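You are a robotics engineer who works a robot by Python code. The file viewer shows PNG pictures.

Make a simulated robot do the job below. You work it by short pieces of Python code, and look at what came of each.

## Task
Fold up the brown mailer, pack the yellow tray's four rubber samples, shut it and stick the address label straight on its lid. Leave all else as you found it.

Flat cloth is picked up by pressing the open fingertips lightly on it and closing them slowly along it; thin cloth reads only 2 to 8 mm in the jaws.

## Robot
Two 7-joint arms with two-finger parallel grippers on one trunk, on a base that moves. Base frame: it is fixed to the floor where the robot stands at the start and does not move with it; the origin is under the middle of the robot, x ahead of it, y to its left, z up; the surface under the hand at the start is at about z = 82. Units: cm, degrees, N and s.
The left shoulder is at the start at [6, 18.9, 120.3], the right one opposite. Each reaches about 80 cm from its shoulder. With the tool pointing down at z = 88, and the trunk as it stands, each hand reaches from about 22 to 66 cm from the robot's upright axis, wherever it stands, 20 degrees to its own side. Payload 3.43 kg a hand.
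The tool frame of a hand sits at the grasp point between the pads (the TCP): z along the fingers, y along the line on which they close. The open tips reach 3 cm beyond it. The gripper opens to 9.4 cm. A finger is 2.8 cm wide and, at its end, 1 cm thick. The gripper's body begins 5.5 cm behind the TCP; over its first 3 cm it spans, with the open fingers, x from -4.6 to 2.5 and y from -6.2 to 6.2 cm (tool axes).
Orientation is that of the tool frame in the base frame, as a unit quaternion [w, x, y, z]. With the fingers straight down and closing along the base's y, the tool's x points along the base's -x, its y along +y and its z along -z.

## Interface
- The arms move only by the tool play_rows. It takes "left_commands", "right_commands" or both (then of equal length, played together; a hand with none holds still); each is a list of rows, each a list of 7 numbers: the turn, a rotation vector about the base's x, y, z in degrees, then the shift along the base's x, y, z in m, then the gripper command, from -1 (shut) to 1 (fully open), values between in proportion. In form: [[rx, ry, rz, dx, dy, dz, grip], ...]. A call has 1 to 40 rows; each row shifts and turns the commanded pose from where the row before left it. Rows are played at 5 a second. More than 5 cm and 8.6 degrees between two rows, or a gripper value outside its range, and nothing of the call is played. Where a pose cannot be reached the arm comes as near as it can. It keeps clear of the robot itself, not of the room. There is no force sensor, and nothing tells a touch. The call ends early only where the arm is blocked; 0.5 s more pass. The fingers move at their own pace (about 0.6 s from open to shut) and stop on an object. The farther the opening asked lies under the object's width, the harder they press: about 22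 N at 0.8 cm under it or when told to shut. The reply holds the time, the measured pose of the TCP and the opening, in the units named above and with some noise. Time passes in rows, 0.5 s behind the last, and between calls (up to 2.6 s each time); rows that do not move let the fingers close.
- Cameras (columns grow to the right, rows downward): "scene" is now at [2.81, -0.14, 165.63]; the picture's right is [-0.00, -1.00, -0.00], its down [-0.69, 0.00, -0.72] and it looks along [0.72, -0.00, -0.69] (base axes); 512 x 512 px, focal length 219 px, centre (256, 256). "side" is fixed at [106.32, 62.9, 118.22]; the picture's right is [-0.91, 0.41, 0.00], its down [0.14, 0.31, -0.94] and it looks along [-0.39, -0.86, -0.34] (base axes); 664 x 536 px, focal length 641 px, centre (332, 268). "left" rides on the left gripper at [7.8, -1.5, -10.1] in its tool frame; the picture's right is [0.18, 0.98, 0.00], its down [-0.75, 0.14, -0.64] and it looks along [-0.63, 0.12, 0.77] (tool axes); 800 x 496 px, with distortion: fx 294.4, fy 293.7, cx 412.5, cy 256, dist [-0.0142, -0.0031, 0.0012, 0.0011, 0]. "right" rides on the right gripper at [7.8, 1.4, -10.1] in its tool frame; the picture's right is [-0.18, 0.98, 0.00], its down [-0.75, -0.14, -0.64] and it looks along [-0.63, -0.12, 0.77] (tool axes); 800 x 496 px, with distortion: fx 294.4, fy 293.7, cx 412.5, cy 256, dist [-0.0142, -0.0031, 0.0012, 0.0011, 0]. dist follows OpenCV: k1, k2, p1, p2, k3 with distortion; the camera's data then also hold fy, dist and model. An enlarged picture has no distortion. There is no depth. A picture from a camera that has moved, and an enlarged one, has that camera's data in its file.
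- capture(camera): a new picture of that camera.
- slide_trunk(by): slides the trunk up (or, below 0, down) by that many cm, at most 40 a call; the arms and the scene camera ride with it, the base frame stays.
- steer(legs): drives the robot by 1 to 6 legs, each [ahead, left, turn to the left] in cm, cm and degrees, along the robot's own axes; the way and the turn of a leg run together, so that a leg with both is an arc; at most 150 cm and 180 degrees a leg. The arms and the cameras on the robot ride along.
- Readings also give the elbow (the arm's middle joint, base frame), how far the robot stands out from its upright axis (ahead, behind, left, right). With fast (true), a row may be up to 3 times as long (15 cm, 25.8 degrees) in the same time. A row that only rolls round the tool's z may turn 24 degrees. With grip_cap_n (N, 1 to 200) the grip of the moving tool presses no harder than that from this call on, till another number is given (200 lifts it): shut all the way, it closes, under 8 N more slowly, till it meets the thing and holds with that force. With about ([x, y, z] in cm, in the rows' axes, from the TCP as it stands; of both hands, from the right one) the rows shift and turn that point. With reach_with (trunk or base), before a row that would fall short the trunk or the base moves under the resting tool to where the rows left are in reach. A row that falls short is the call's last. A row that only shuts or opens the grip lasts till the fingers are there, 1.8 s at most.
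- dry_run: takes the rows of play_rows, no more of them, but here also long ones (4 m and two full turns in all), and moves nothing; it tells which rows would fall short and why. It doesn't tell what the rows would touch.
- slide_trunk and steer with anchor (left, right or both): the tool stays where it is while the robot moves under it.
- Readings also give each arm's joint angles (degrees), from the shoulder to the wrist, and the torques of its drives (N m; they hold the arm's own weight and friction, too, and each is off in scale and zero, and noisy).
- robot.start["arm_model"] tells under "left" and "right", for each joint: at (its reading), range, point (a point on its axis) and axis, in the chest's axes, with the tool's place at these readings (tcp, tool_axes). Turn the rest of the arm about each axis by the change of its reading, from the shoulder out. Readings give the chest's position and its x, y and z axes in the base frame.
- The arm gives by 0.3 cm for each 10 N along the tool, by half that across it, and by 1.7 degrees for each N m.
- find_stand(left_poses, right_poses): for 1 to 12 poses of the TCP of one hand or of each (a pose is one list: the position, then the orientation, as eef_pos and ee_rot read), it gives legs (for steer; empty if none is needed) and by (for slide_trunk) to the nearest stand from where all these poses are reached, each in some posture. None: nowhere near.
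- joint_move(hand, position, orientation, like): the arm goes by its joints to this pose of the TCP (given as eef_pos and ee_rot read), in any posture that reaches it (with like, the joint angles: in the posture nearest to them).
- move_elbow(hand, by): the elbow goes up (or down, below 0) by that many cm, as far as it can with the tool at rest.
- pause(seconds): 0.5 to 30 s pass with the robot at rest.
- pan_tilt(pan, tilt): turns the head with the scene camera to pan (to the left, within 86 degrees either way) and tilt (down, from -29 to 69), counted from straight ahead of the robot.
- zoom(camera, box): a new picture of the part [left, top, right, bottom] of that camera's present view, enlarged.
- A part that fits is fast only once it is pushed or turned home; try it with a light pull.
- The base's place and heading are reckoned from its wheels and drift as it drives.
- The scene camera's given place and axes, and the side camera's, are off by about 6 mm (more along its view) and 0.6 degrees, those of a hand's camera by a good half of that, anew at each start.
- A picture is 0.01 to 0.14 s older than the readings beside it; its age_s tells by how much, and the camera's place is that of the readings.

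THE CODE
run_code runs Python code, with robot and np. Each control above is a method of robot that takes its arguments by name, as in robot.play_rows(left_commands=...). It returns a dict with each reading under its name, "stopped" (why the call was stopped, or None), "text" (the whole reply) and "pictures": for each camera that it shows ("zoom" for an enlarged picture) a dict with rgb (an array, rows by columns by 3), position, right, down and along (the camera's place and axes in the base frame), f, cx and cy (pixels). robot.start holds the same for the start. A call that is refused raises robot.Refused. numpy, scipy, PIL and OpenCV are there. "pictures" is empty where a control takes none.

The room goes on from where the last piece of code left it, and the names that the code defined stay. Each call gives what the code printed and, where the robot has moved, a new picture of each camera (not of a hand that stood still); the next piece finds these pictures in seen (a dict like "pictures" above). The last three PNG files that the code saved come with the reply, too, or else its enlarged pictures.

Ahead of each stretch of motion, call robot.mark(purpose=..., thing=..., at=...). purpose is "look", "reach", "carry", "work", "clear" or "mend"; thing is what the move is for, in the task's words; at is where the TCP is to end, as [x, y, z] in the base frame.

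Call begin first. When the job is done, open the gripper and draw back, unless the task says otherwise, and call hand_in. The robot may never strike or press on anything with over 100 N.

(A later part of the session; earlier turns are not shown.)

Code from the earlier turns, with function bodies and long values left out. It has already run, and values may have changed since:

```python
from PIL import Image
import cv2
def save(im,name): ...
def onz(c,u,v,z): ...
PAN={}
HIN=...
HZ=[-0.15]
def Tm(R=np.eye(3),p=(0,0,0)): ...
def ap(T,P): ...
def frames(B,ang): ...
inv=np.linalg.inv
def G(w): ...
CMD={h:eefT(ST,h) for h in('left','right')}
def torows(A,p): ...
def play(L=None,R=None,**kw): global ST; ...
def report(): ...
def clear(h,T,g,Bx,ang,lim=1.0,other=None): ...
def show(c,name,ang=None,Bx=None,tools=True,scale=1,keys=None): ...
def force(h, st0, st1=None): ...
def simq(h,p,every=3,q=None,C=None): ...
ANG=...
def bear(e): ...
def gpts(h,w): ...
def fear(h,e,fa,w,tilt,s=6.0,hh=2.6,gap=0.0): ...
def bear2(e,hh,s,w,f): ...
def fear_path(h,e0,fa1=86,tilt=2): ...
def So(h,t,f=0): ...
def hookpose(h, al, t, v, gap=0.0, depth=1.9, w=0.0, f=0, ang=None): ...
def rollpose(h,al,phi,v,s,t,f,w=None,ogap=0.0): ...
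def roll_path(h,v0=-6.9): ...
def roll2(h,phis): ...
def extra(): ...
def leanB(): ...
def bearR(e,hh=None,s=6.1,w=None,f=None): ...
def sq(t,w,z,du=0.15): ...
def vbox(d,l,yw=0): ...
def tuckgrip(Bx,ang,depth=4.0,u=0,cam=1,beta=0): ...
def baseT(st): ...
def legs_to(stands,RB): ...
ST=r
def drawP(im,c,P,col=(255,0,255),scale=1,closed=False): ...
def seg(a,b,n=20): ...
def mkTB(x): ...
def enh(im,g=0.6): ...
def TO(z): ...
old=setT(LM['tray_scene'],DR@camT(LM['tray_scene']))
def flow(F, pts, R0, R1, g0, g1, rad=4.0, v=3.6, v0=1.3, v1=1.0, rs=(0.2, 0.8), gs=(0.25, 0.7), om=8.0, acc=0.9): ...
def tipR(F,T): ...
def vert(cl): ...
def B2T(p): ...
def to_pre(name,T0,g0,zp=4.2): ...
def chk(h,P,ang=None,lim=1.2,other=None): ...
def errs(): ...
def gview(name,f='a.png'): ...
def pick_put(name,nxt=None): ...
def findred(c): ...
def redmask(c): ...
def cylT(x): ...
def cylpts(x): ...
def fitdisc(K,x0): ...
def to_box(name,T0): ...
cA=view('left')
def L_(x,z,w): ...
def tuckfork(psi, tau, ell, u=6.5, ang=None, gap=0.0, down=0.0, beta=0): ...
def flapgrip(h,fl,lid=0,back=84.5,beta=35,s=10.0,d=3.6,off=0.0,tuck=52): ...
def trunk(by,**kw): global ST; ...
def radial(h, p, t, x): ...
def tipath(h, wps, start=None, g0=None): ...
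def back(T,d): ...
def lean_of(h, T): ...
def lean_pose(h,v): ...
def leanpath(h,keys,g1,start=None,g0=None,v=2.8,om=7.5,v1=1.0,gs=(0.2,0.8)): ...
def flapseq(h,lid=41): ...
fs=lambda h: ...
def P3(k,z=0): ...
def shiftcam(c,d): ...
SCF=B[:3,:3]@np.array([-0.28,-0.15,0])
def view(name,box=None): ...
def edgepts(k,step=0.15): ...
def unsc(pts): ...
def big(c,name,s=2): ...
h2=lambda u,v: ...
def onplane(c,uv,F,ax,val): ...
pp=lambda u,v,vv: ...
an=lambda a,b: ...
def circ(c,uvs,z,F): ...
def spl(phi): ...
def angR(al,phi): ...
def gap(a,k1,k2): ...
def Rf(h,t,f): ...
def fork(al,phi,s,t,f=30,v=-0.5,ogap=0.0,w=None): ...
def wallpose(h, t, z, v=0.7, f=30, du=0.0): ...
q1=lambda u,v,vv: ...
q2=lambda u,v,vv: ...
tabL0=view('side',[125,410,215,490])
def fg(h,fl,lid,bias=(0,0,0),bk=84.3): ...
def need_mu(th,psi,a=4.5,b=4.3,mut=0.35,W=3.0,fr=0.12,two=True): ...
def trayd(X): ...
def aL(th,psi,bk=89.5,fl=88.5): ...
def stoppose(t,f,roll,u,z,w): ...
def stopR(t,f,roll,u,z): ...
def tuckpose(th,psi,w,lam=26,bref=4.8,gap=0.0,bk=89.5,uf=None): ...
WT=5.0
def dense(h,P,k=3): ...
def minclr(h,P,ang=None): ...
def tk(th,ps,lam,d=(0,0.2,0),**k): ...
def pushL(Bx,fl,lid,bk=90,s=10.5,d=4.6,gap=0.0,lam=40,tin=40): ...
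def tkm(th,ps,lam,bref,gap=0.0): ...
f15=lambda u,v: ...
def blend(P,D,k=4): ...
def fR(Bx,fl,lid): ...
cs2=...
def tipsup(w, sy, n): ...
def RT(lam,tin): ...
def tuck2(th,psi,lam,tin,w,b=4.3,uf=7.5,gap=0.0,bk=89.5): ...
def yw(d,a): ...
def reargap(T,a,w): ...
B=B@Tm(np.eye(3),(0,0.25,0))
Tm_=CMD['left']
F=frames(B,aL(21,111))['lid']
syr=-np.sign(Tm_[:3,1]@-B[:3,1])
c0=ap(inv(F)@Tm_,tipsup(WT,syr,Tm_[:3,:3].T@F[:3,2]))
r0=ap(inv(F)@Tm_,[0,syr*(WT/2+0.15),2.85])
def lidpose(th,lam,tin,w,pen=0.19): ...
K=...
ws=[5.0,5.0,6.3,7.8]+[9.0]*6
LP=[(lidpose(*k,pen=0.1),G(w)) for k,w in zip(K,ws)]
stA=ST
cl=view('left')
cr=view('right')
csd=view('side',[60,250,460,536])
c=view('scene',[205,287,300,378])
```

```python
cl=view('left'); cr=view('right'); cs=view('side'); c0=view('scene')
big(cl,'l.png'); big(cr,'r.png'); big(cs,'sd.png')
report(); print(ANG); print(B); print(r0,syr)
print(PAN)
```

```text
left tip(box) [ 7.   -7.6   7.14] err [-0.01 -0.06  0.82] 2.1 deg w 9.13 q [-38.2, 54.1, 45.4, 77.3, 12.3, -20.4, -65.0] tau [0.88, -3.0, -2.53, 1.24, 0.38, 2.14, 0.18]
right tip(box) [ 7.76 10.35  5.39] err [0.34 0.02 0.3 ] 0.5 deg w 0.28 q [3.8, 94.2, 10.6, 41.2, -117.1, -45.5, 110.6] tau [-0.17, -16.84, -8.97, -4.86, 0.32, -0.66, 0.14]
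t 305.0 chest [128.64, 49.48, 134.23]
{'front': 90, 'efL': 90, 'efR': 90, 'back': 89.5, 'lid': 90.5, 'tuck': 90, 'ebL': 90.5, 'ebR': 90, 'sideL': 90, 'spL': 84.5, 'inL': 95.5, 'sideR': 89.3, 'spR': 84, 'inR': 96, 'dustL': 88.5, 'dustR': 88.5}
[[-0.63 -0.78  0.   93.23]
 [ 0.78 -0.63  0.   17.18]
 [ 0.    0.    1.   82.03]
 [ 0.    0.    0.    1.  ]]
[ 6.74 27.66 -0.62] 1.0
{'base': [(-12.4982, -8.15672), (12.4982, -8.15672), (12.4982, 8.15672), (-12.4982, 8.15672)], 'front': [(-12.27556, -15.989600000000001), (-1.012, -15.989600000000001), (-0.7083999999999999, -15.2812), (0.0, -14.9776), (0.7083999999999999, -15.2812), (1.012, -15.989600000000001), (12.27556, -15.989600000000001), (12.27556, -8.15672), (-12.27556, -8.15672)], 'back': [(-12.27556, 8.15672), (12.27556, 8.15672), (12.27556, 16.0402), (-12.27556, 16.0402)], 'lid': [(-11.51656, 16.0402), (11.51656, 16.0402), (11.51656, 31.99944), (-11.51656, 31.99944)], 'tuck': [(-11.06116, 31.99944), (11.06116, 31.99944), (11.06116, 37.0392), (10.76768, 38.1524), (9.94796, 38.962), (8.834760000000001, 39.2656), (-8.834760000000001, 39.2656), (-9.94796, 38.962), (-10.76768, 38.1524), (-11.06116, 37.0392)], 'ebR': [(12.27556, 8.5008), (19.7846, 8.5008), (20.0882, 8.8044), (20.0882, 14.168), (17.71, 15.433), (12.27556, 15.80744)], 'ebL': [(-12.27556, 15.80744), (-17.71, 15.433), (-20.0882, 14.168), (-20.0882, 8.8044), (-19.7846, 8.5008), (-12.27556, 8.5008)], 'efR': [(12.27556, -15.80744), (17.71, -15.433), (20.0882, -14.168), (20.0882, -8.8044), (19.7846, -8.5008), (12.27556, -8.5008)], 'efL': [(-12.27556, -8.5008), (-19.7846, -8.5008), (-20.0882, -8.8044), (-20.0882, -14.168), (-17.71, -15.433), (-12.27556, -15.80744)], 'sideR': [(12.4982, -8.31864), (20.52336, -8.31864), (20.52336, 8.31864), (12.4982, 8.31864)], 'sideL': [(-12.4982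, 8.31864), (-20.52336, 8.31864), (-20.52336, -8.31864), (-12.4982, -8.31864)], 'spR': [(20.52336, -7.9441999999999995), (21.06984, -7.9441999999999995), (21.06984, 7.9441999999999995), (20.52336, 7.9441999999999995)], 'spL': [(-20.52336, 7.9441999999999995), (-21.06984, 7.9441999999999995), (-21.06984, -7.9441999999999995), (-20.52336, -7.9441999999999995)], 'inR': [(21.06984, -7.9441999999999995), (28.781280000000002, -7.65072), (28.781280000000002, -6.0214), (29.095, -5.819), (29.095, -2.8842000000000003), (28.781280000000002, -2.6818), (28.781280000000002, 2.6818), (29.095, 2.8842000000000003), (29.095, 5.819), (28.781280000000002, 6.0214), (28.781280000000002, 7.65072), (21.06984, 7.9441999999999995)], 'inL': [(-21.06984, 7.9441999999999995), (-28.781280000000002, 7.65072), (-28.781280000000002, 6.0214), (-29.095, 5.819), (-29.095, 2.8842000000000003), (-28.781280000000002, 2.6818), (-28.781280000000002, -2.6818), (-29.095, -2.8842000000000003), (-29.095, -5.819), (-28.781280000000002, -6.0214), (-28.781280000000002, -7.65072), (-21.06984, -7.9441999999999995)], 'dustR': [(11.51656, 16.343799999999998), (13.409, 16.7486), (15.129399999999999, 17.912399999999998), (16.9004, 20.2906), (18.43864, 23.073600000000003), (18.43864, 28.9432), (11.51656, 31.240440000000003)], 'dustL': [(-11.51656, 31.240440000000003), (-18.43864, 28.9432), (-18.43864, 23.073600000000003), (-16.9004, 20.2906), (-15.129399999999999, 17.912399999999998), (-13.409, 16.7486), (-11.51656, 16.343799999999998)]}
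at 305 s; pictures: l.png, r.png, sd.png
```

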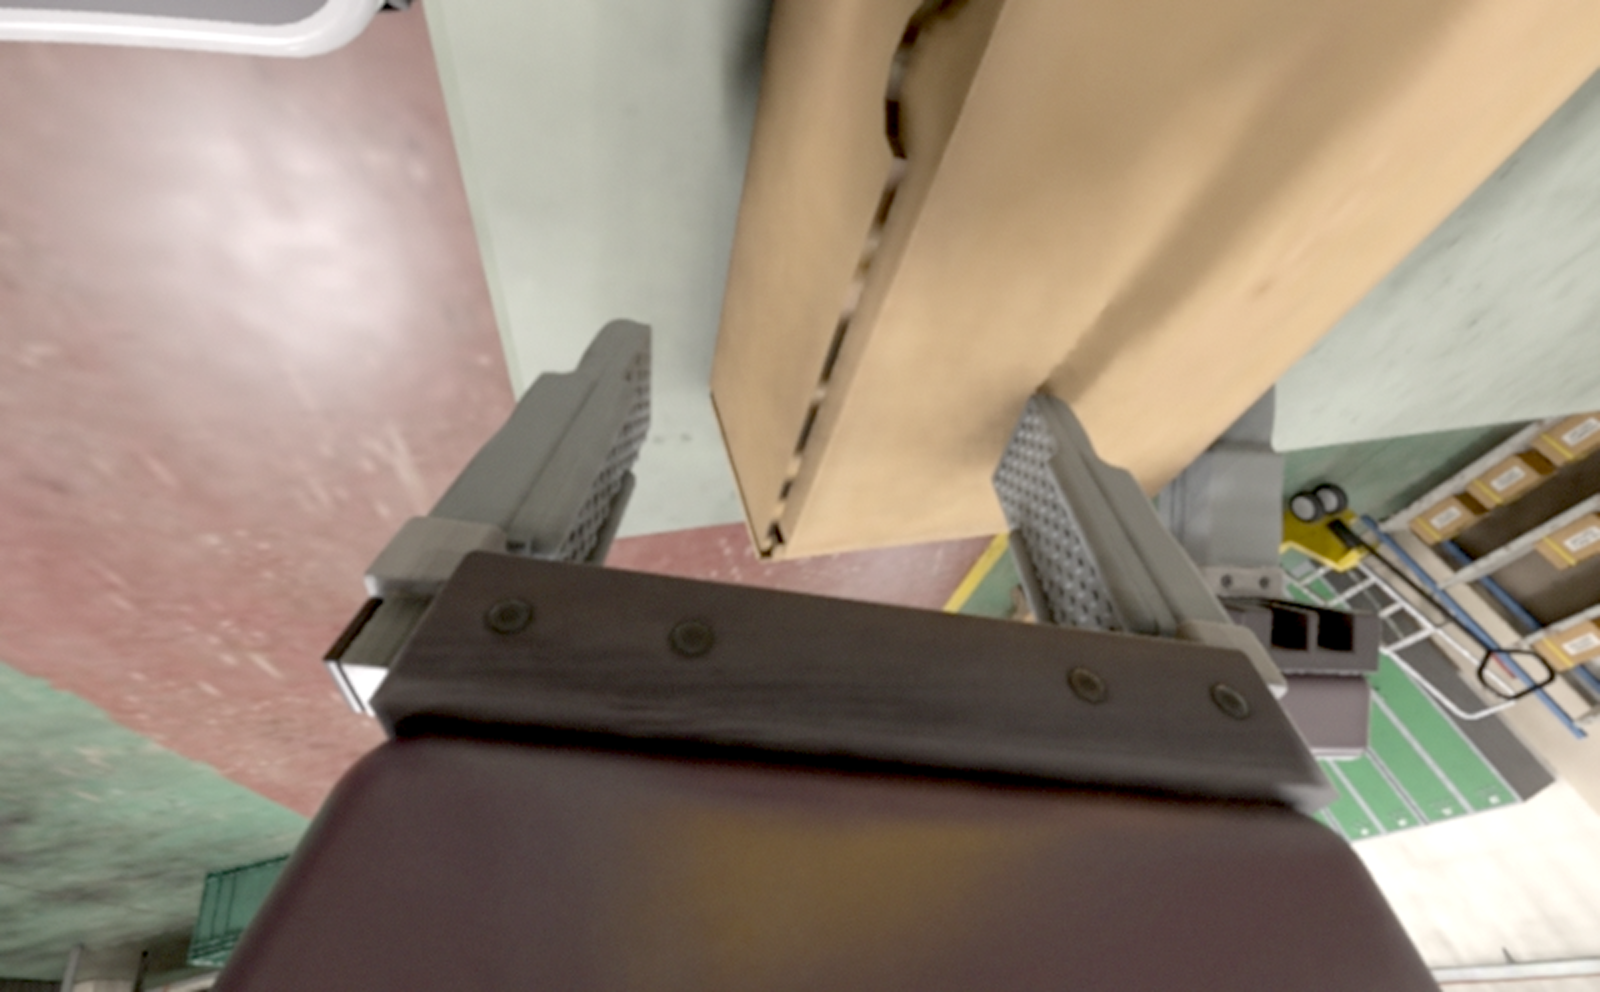

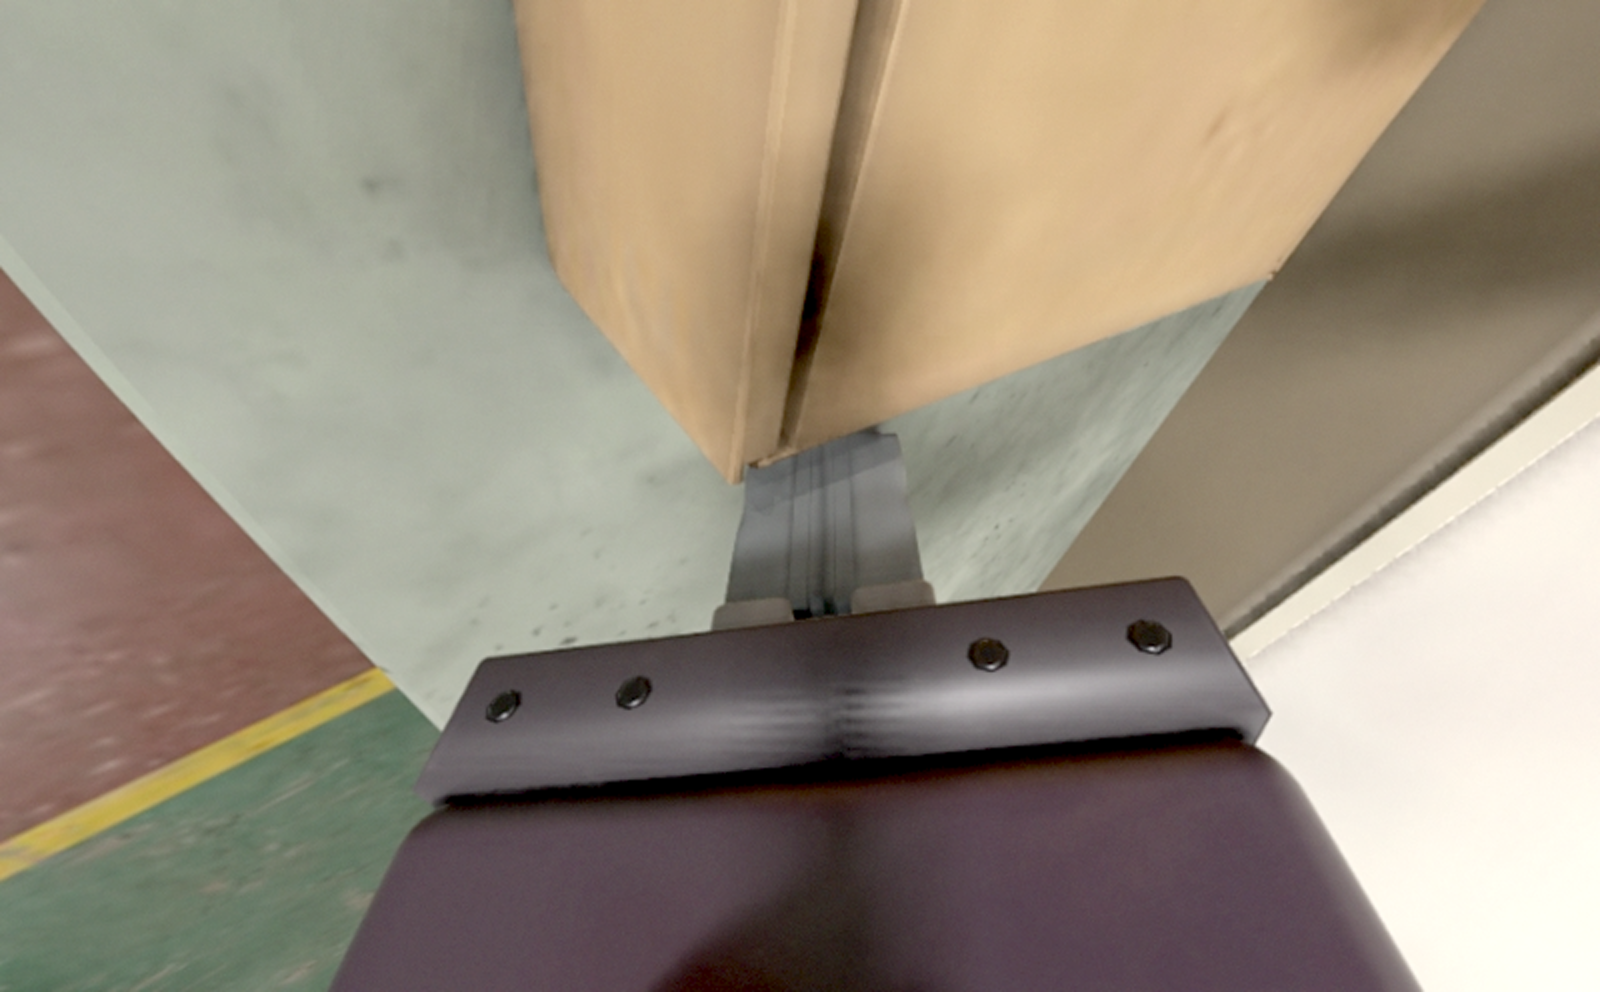

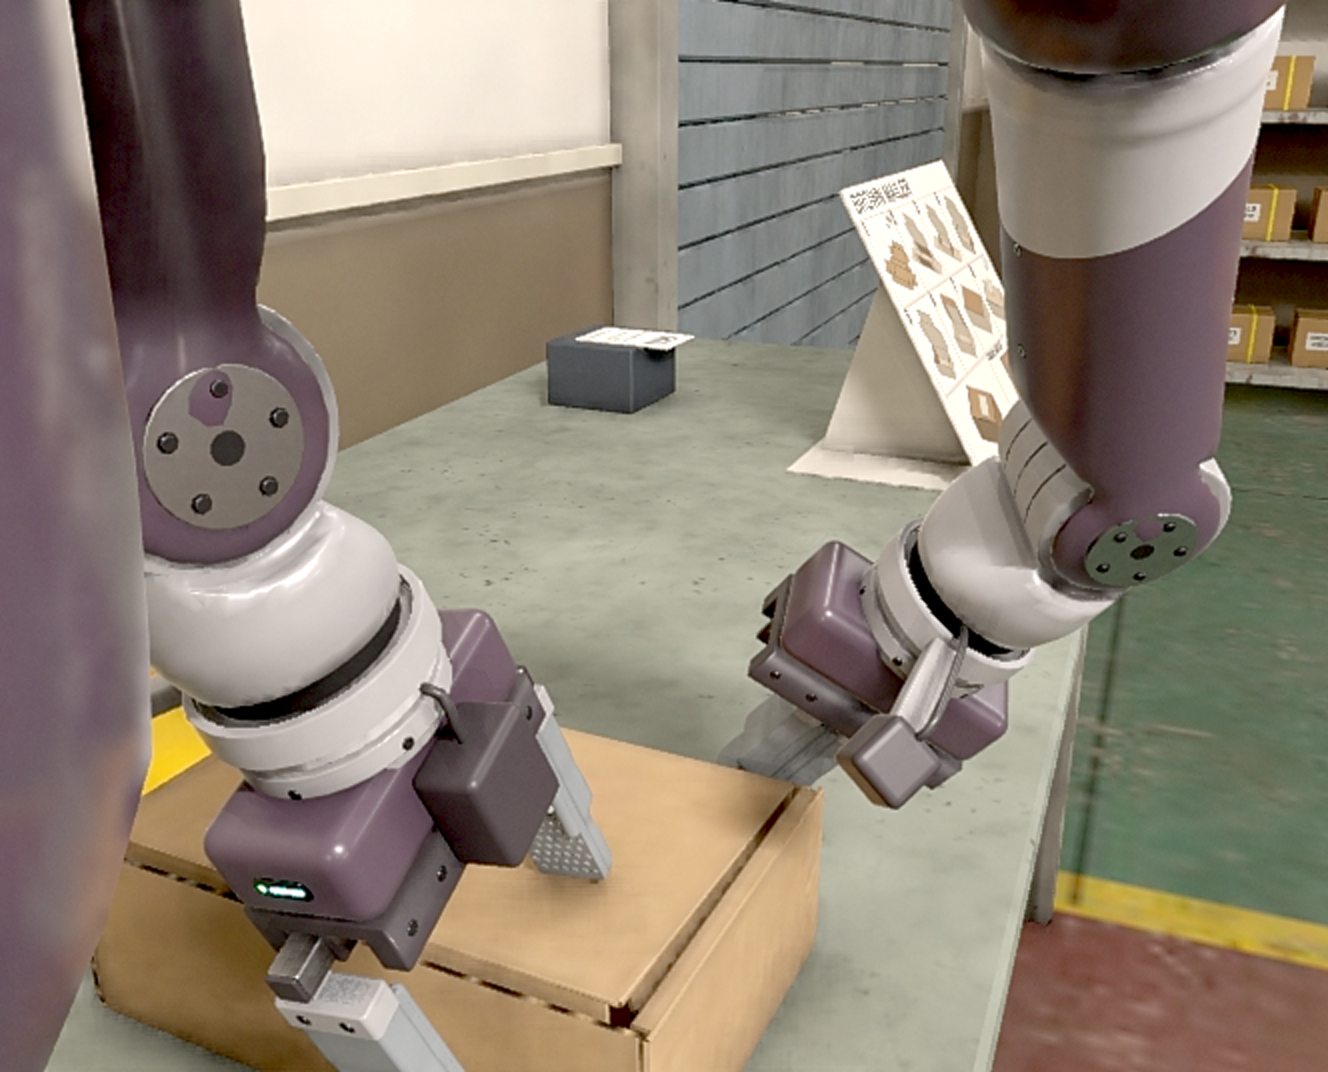

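```python
z1=view('side',[200,370,430,536]); save(enh(z1['rgb']),'z1.png')
show(z1,'z2.png',aL(1.5,95),tools=False)
z3=view('side',[30,380,190,536]); save(enh(z3['rgb']),'z3.png')
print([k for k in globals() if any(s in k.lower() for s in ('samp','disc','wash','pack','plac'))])
print(HIN, HZ)
```

```text
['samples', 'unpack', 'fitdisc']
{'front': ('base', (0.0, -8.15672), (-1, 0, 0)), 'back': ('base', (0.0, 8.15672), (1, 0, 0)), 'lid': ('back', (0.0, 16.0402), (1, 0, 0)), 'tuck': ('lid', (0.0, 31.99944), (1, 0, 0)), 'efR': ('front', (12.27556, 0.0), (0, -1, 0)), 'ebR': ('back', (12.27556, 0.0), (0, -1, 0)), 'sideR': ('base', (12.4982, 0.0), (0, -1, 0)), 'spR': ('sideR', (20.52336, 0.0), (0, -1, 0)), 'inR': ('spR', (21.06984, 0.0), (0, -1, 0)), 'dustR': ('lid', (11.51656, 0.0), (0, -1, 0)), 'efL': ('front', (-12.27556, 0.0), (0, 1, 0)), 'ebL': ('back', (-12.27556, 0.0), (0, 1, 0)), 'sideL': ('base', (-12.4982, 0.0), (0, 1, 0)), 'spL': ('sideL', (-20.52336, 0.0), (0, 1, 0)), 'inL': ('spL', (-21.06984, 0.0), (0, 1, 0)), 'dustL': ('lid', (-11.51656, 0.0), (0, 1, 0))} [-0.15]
at 305 s; pictures: z1.png, z2.png, z3.png
```

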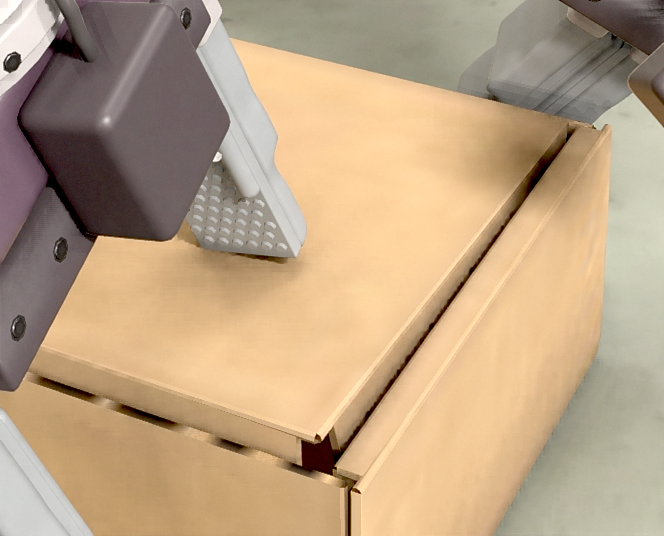

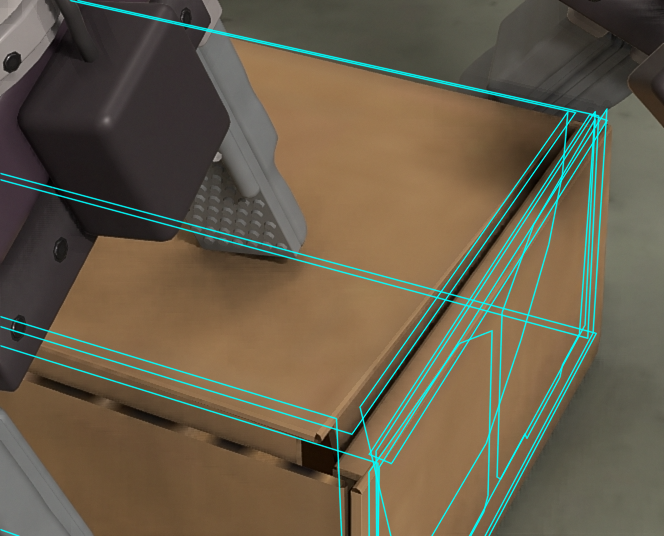

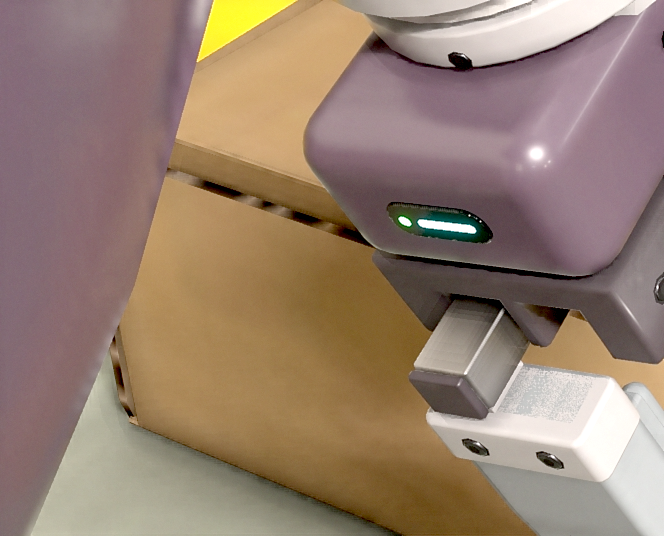

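```python
import os,glob
import subprocess
print(subprocess.run('ls -la /workdir/runs/start0 | head -60',shell=True,capture_output=True,text=True).stdout)
names=[k for k,v in globals().items() if isinstance(v,dict) and ('rgb' in v)]
tiles=[]
for k in names:
    im=cv2.resize(np.array(globals()[k]['rgb']),(300,220)); cv2.putText(im,k,(5,20),0,0.7,(255,255,0),2); tiles.append(im)
while len(tiles)%6: tiles.append(np.zeros_like(tiles[0]))
save(np.vstack([np.hstack(tiles[i:i+6]) for i in range(0,len(tiles),6)]),'mosaic.png')
```

```text
total 22160
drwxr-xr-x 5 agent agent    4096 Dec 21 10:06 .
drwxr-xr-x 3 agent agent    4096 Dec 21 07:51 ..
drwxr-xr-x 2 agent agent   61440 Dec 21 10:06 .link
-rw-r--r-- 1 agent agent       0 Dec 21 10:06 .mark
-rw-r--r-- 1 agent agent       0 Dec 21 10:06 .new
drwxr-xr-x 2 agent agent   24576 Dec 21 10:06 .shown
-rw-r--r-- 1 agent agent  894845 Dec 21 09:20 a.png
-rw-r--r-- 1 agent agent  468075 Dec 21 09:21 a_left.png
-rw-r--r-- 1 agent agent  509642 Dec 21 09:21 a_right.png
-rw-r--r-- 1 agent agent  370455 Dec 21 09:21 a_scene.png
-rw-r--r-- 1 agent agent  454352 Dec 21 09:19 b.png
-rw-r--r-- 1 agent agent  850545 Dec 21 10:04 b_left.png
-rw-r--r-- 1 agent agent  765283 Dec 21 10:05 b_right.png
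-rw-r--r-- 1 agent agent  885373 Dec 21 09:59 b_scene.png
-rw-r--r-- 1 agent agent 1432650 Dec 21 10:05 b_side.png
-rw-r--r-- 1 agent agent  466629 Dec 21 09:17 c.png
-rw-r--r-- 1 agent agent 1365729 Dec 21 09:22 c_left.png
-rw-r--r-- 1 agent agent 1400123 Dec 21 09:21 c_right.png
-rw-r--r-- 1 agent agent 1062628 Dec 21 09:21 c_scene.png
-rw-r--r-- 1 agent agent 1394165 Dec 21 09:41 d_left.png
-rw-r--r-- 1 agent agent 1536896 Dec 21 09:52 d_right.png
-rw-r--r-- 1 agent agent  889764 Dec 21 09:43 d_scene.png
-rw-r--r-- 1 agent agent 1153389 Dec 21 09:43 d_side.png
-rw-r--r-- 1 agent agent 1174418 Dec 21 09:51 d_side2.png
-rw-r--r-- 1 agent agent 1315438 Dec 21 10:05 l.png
-rw-r--r-- 1 agent agent     104 Jan  1  1970 now.json
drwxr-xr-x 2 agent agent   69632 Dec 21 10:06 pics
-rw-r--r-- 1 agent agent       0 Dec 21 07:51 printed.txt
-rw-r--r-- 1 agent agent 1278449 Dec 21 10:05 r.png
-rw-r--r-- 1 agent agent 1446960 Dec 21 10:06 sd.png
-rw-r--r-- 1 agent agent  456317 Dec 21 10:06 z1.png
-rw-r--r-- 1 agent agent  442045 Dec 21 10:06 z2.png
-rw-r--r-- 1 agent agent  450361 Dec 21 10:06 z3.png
at 305 s; pictures: mosaic.png
```

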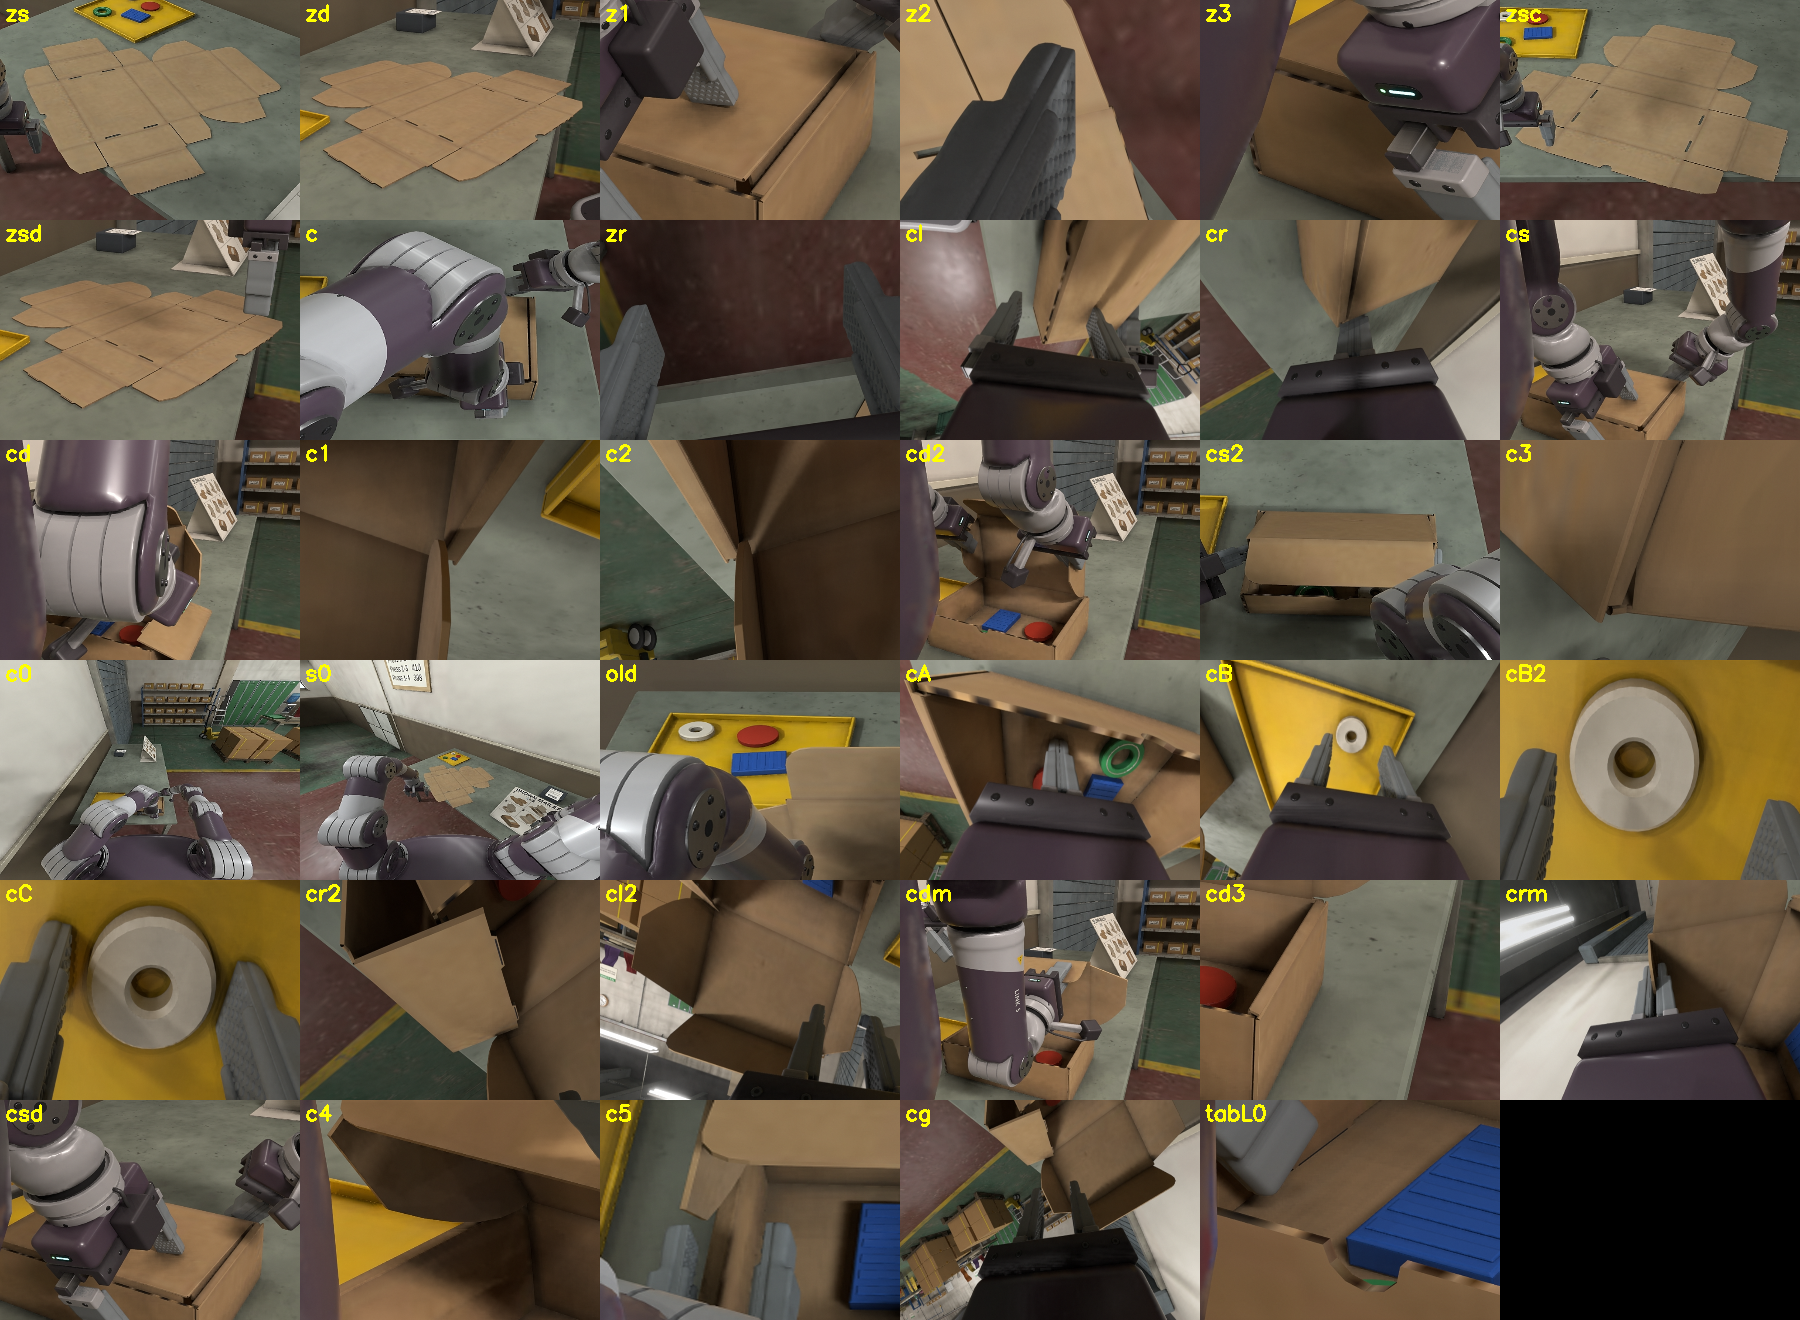

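```python
ps=sorted(glob.glob('pics/*.png'),key=lambda s:int(os.path.basename(s).split('_')[0]))
print(len(ps),ps[-5:])
sel=[p for p in ps if int(os.path.basename(p).split('_')[0])>=670 and 'zoom' in p and Image.open(p).size==(512,512)]
print(sel)
tiles=[]
for p in sel[-24:]:
    im=cv2.resize(np.array(Image.open(p).convert('RGB')),(300,300)); cv2.putText(im,os.path.basename(p)[:3],(5,20),0,0.7,(255,255,0),2); tiles.append(im)
while len(tiles)%6: tiles.append(np.zeros_like(tiles[0]))
save(np.vstack([np.hstack(tiles[i:i+6]) for i in range(0,len(tiles),6)]),'mosaic.png')
```

```text
955 ['pics/783_right.png', 'pics/784_side.png', 'pics/785_scene.png', 'pics/786_zoom.png', 'pics/787_zoom.png']
['pics/675_zoom.png', 'pics/684_zoom.png', 'pics/689_zoom.png', 'pics/694_zoom.png', 'pics/707_zoom.png', 'pics/717_zoom.png', 'pics/727_zoom.png', 'pics/732_zoom.png', 'pics/738_zoom.png', 'pics/781_zoom.png']
at 305 s; pictures: mosaic.png
```

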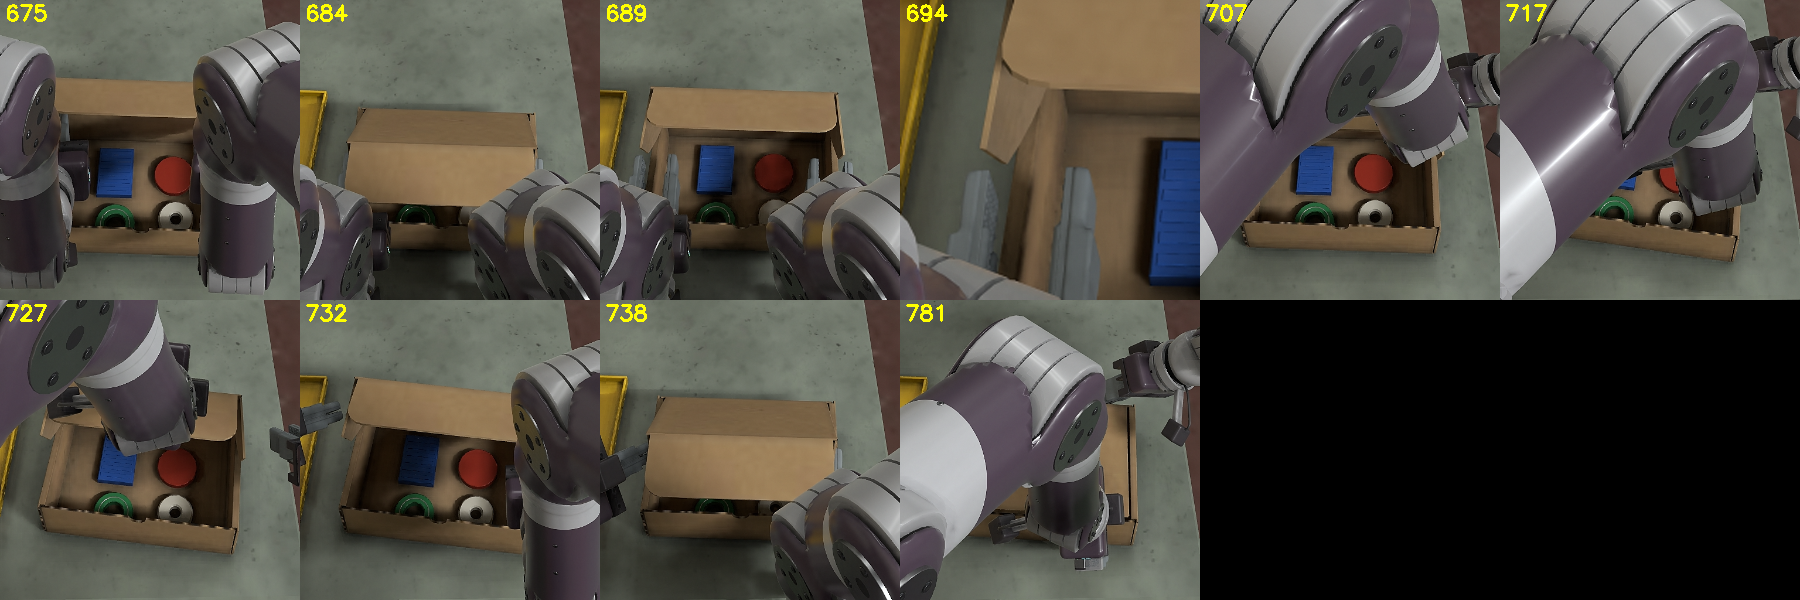

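```python
I=Image.open('pics/732_zoom.png'); print(I.info)
im=cv2.resize(enh(np.array(I.convert('RGB'))),None,fx=2.5,fy=2.5,interpolation=cv2.INTER_CUBIC); save(im,'a.png')
```

```text
{}
at 305 s; pictures: a.png
```

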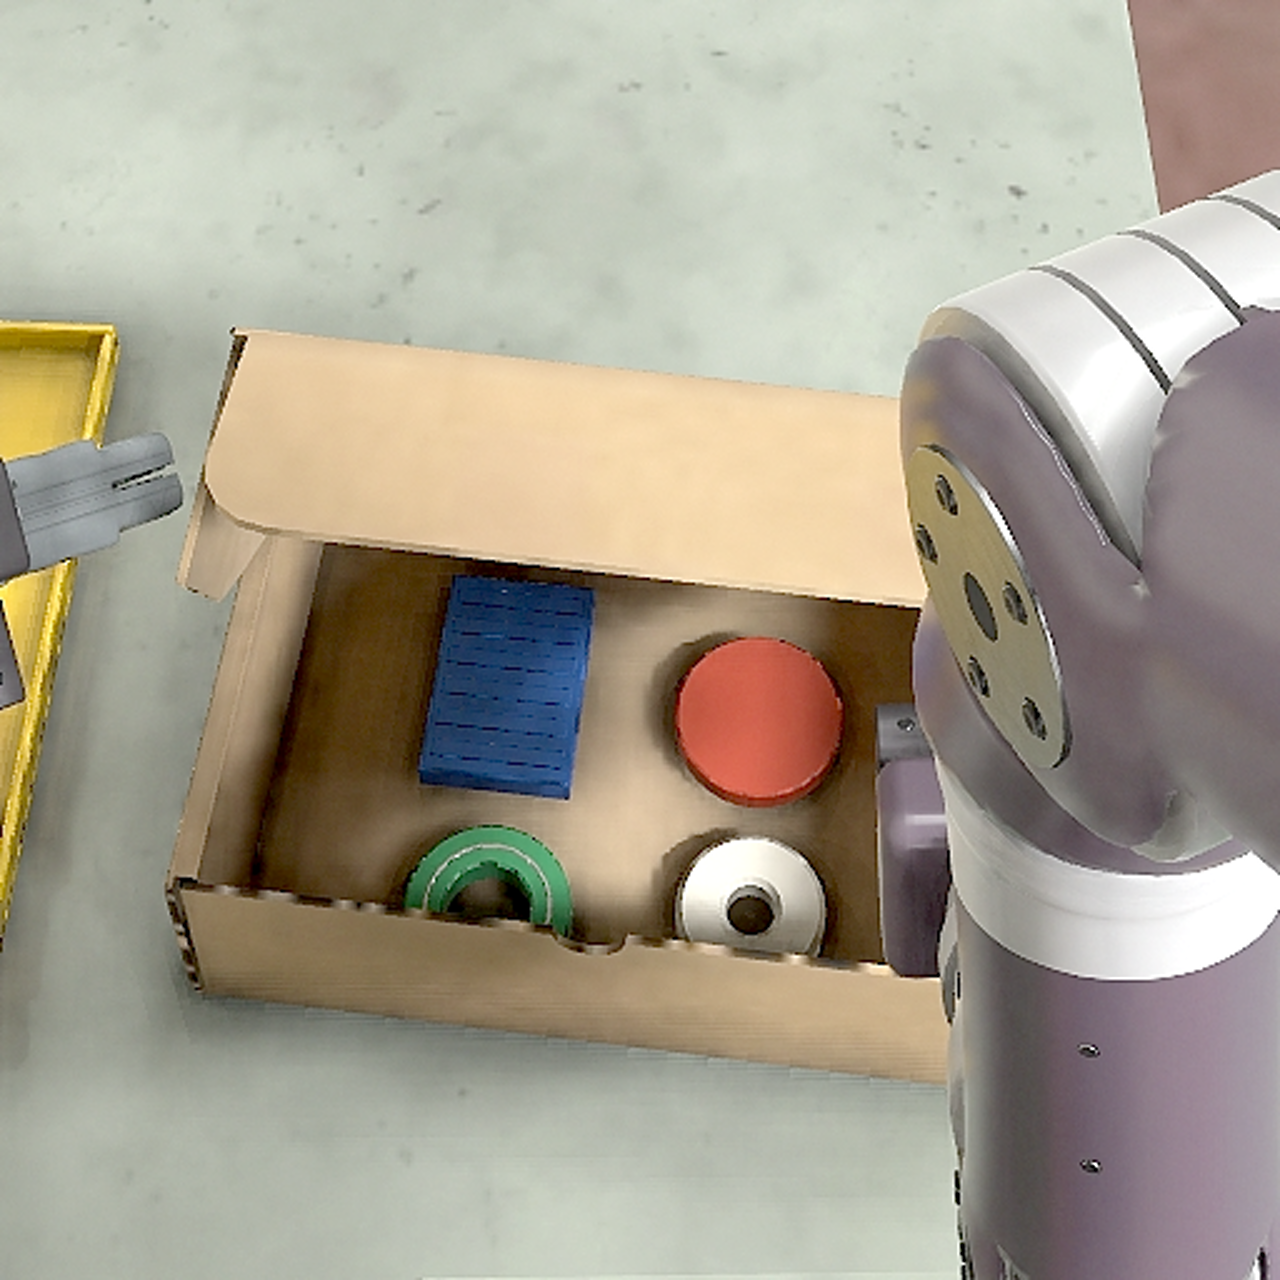

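```python
print(glob.glob('pics/732*'), glob.glob('pics/738*'))
print(c['position'],c['along'],c['down'],c['f'],c['cx'],c['cy'])
print(cs2['position'],cs2['along'],cs2['down'],cs2['f'],cs2['cx'],cs2['cy'])
big(cs2,'a.png',2.5)
big(tabL0,'b.png',1.5)
```

```text
['pics/732_zoom.png', 'pics/732_zoom.json'] ['pics/738_zoom.png', 'pics/738_zoom.json']
[126.13  47.61 179.15] [-0.55 -0.46 -0.69] [ 0.52  0.45 -0.72] 1178.7 274.9 -156.3
[126.05  47.24 178.81] [-0.55 -0.46 -0.69] [ 0.52  0.46 -0.72] 1178.7 274.9 -156.3
at 305 s; pictures: a.png, b.png
```

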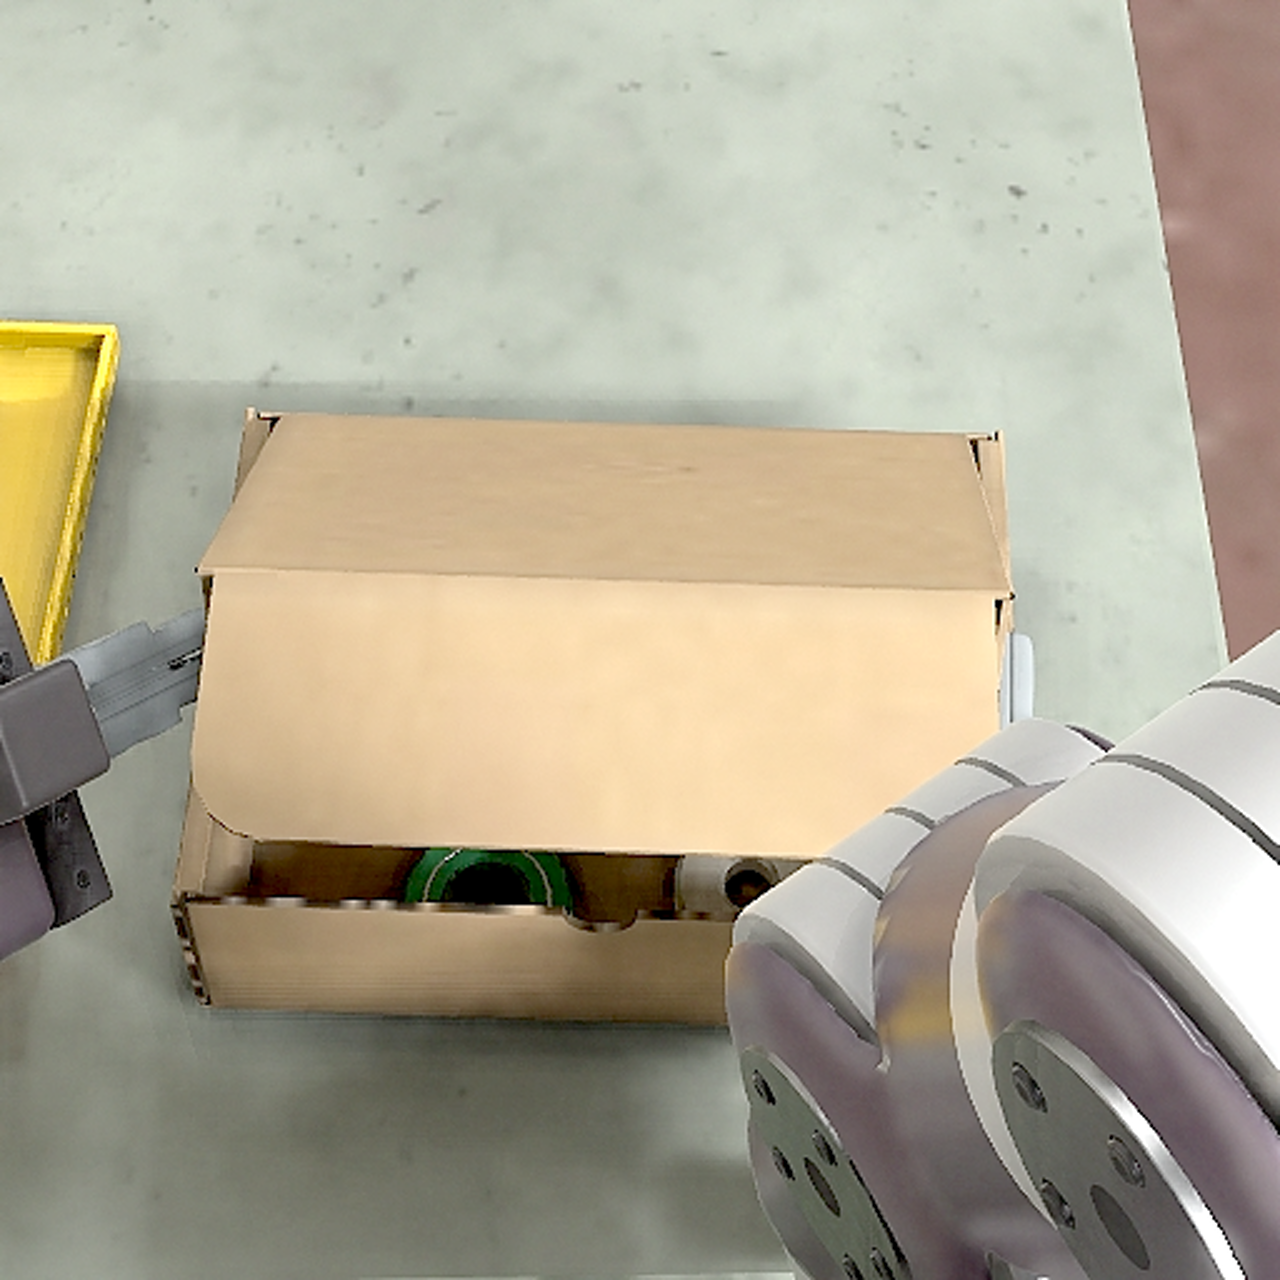

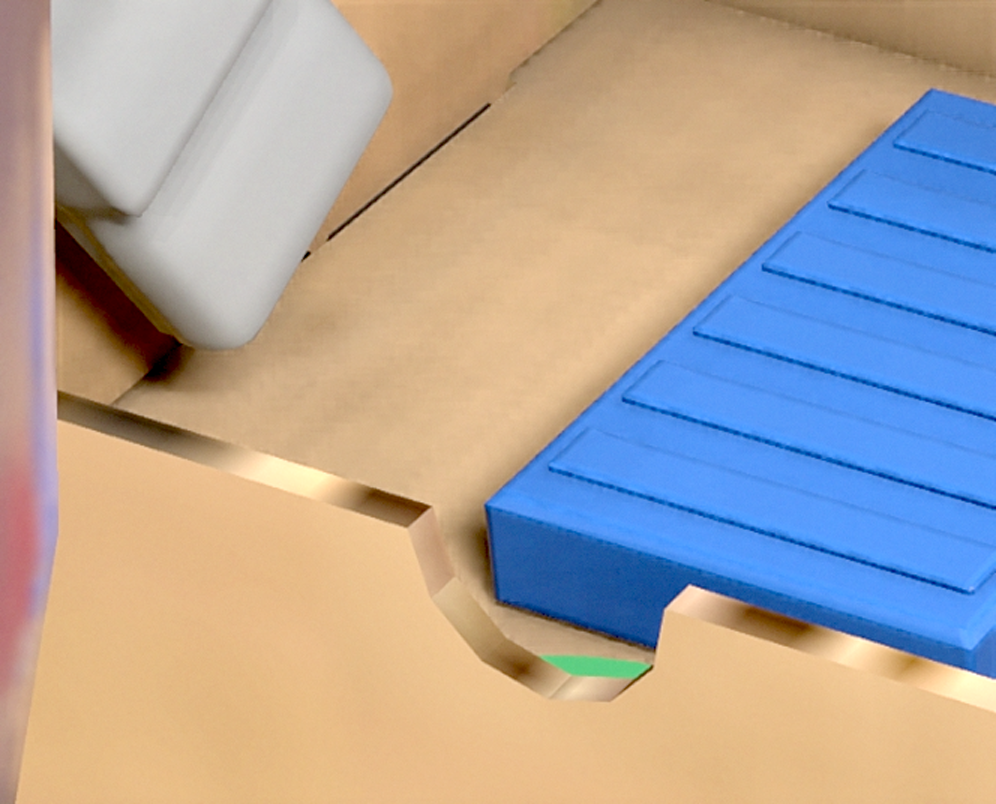

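```python
import json
j=json.load(open('pics/732_zoom.json')); print(j)
```

```text
{'position': [126.51, 47.5, 179.26], 'right': [-0.6579, 0.7531, 0.0006], 'down': [0.5212, 0.4559, -0.7215], 'along': [-0.5436, -0.4744, -0.6924], 'f': 1178.7, 'cx': 274.9, 'cy': -156.3, 'age_s': 0.026}
at 305 s; pictures: none, as the robot has not moved
```

```python
def loadpic(n):
    j=json.load(open(f'pics/{n}.json')); cc={k:(np.array(v,float) if isinstance(v,list) else v) for k,v in j.items()}
    cc['rgb']=np.array(Image.open(f'pics/{n}.png').convert('RGB')); return cc
c732=loadpic('732_zoom'); c732['position']=c732['position']+SCF
s=2.5
def uvs(p): return (np.array(p,float)+0.5)/s-0.5
zB=B[2,3]
# front wall outer bottom edge (z=-0.3), top inner edge (z=7.68)
a1=onz(c732,*uvs((205,993)),zB-0.25); a2=onz(c732,*uvs((945,1079)),zB-0.25)
t1=onz(c732,*uvs((190,881)),zB+7.68); t2=onz(c732,*uvs((875,964)),zB+7.68)
e=(t2-t1)/np.linalg.norm(t2-t1); n_=np.cross([0,0,1],e)
print('bottom outer rel to top inner',(a1-t1)@n_,(a2-t1)@n_)
for zz in (1.0,1.4,1.8):
    L_=onz(c732,*uvs((406,905)),zB+zz); R_=onz(c732,*uvs((570,915)),zB+zz); Bk=onz(c732,*uvs((495,826)),zB+zz)
    D=np.linalg.norm(R_-L_); print(zz,'diam',D,'back edge from wall',(Bk-t1)@n_,'front gap',(Bk-t1)@n_-D,'u',((L_+R_)/2-t1)@e-12.2)
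    L_=onz(c732,*uvs((677,908)),zB+zz); R_=onz(c732,*uvs((826,915)),zB+zz); Bk=onz(c732,*uvs((755,838)),zB+zz)
    D=np.linalg.norm(R_-L_); print('   washer diam',D,'back edge from wall',(Bk-t1)@n_,'front gap',(Bk-t1)@n_-D,'u',((L_+R_)/2-t1)@e-12.2)
big(cA,'a.png',2); big(old,'b.png',2)
```

```text
bottom outer rel to top inner -0.28652528734165456 -0.10567400231522046
1.0 diam 5.323694383053213 back edge from wall 5.619524403157322 front gap 0.2958300201041091 u -3.8653653252872537
   washer diam 4.814313390663079 back edge from wall 6.236343496765058 front gap 1.422030106101979 u 4.59466175617435
1.4 diam 5.3015653406213294 back edge from wall 5.447816766579514 front gap 0.14625142595818463 u -3.8194860744543337
   washer diam 4.794301696219909 back edge from wall 6.062071923395791 front gap 1.2677702271758822 u 4.605375145710553
1.8 diam 5.279436298189426 back edge from wall 5.276109130001735 front gap -0.0033271681876909653 u -3.773606823621396
   washer diam 4.77429000177676 back edge from wall 5.8878003500265255 front gap 1.1135103482497657 u 4.616088535246746
at 305 s; pictures: a.png, b.png
```

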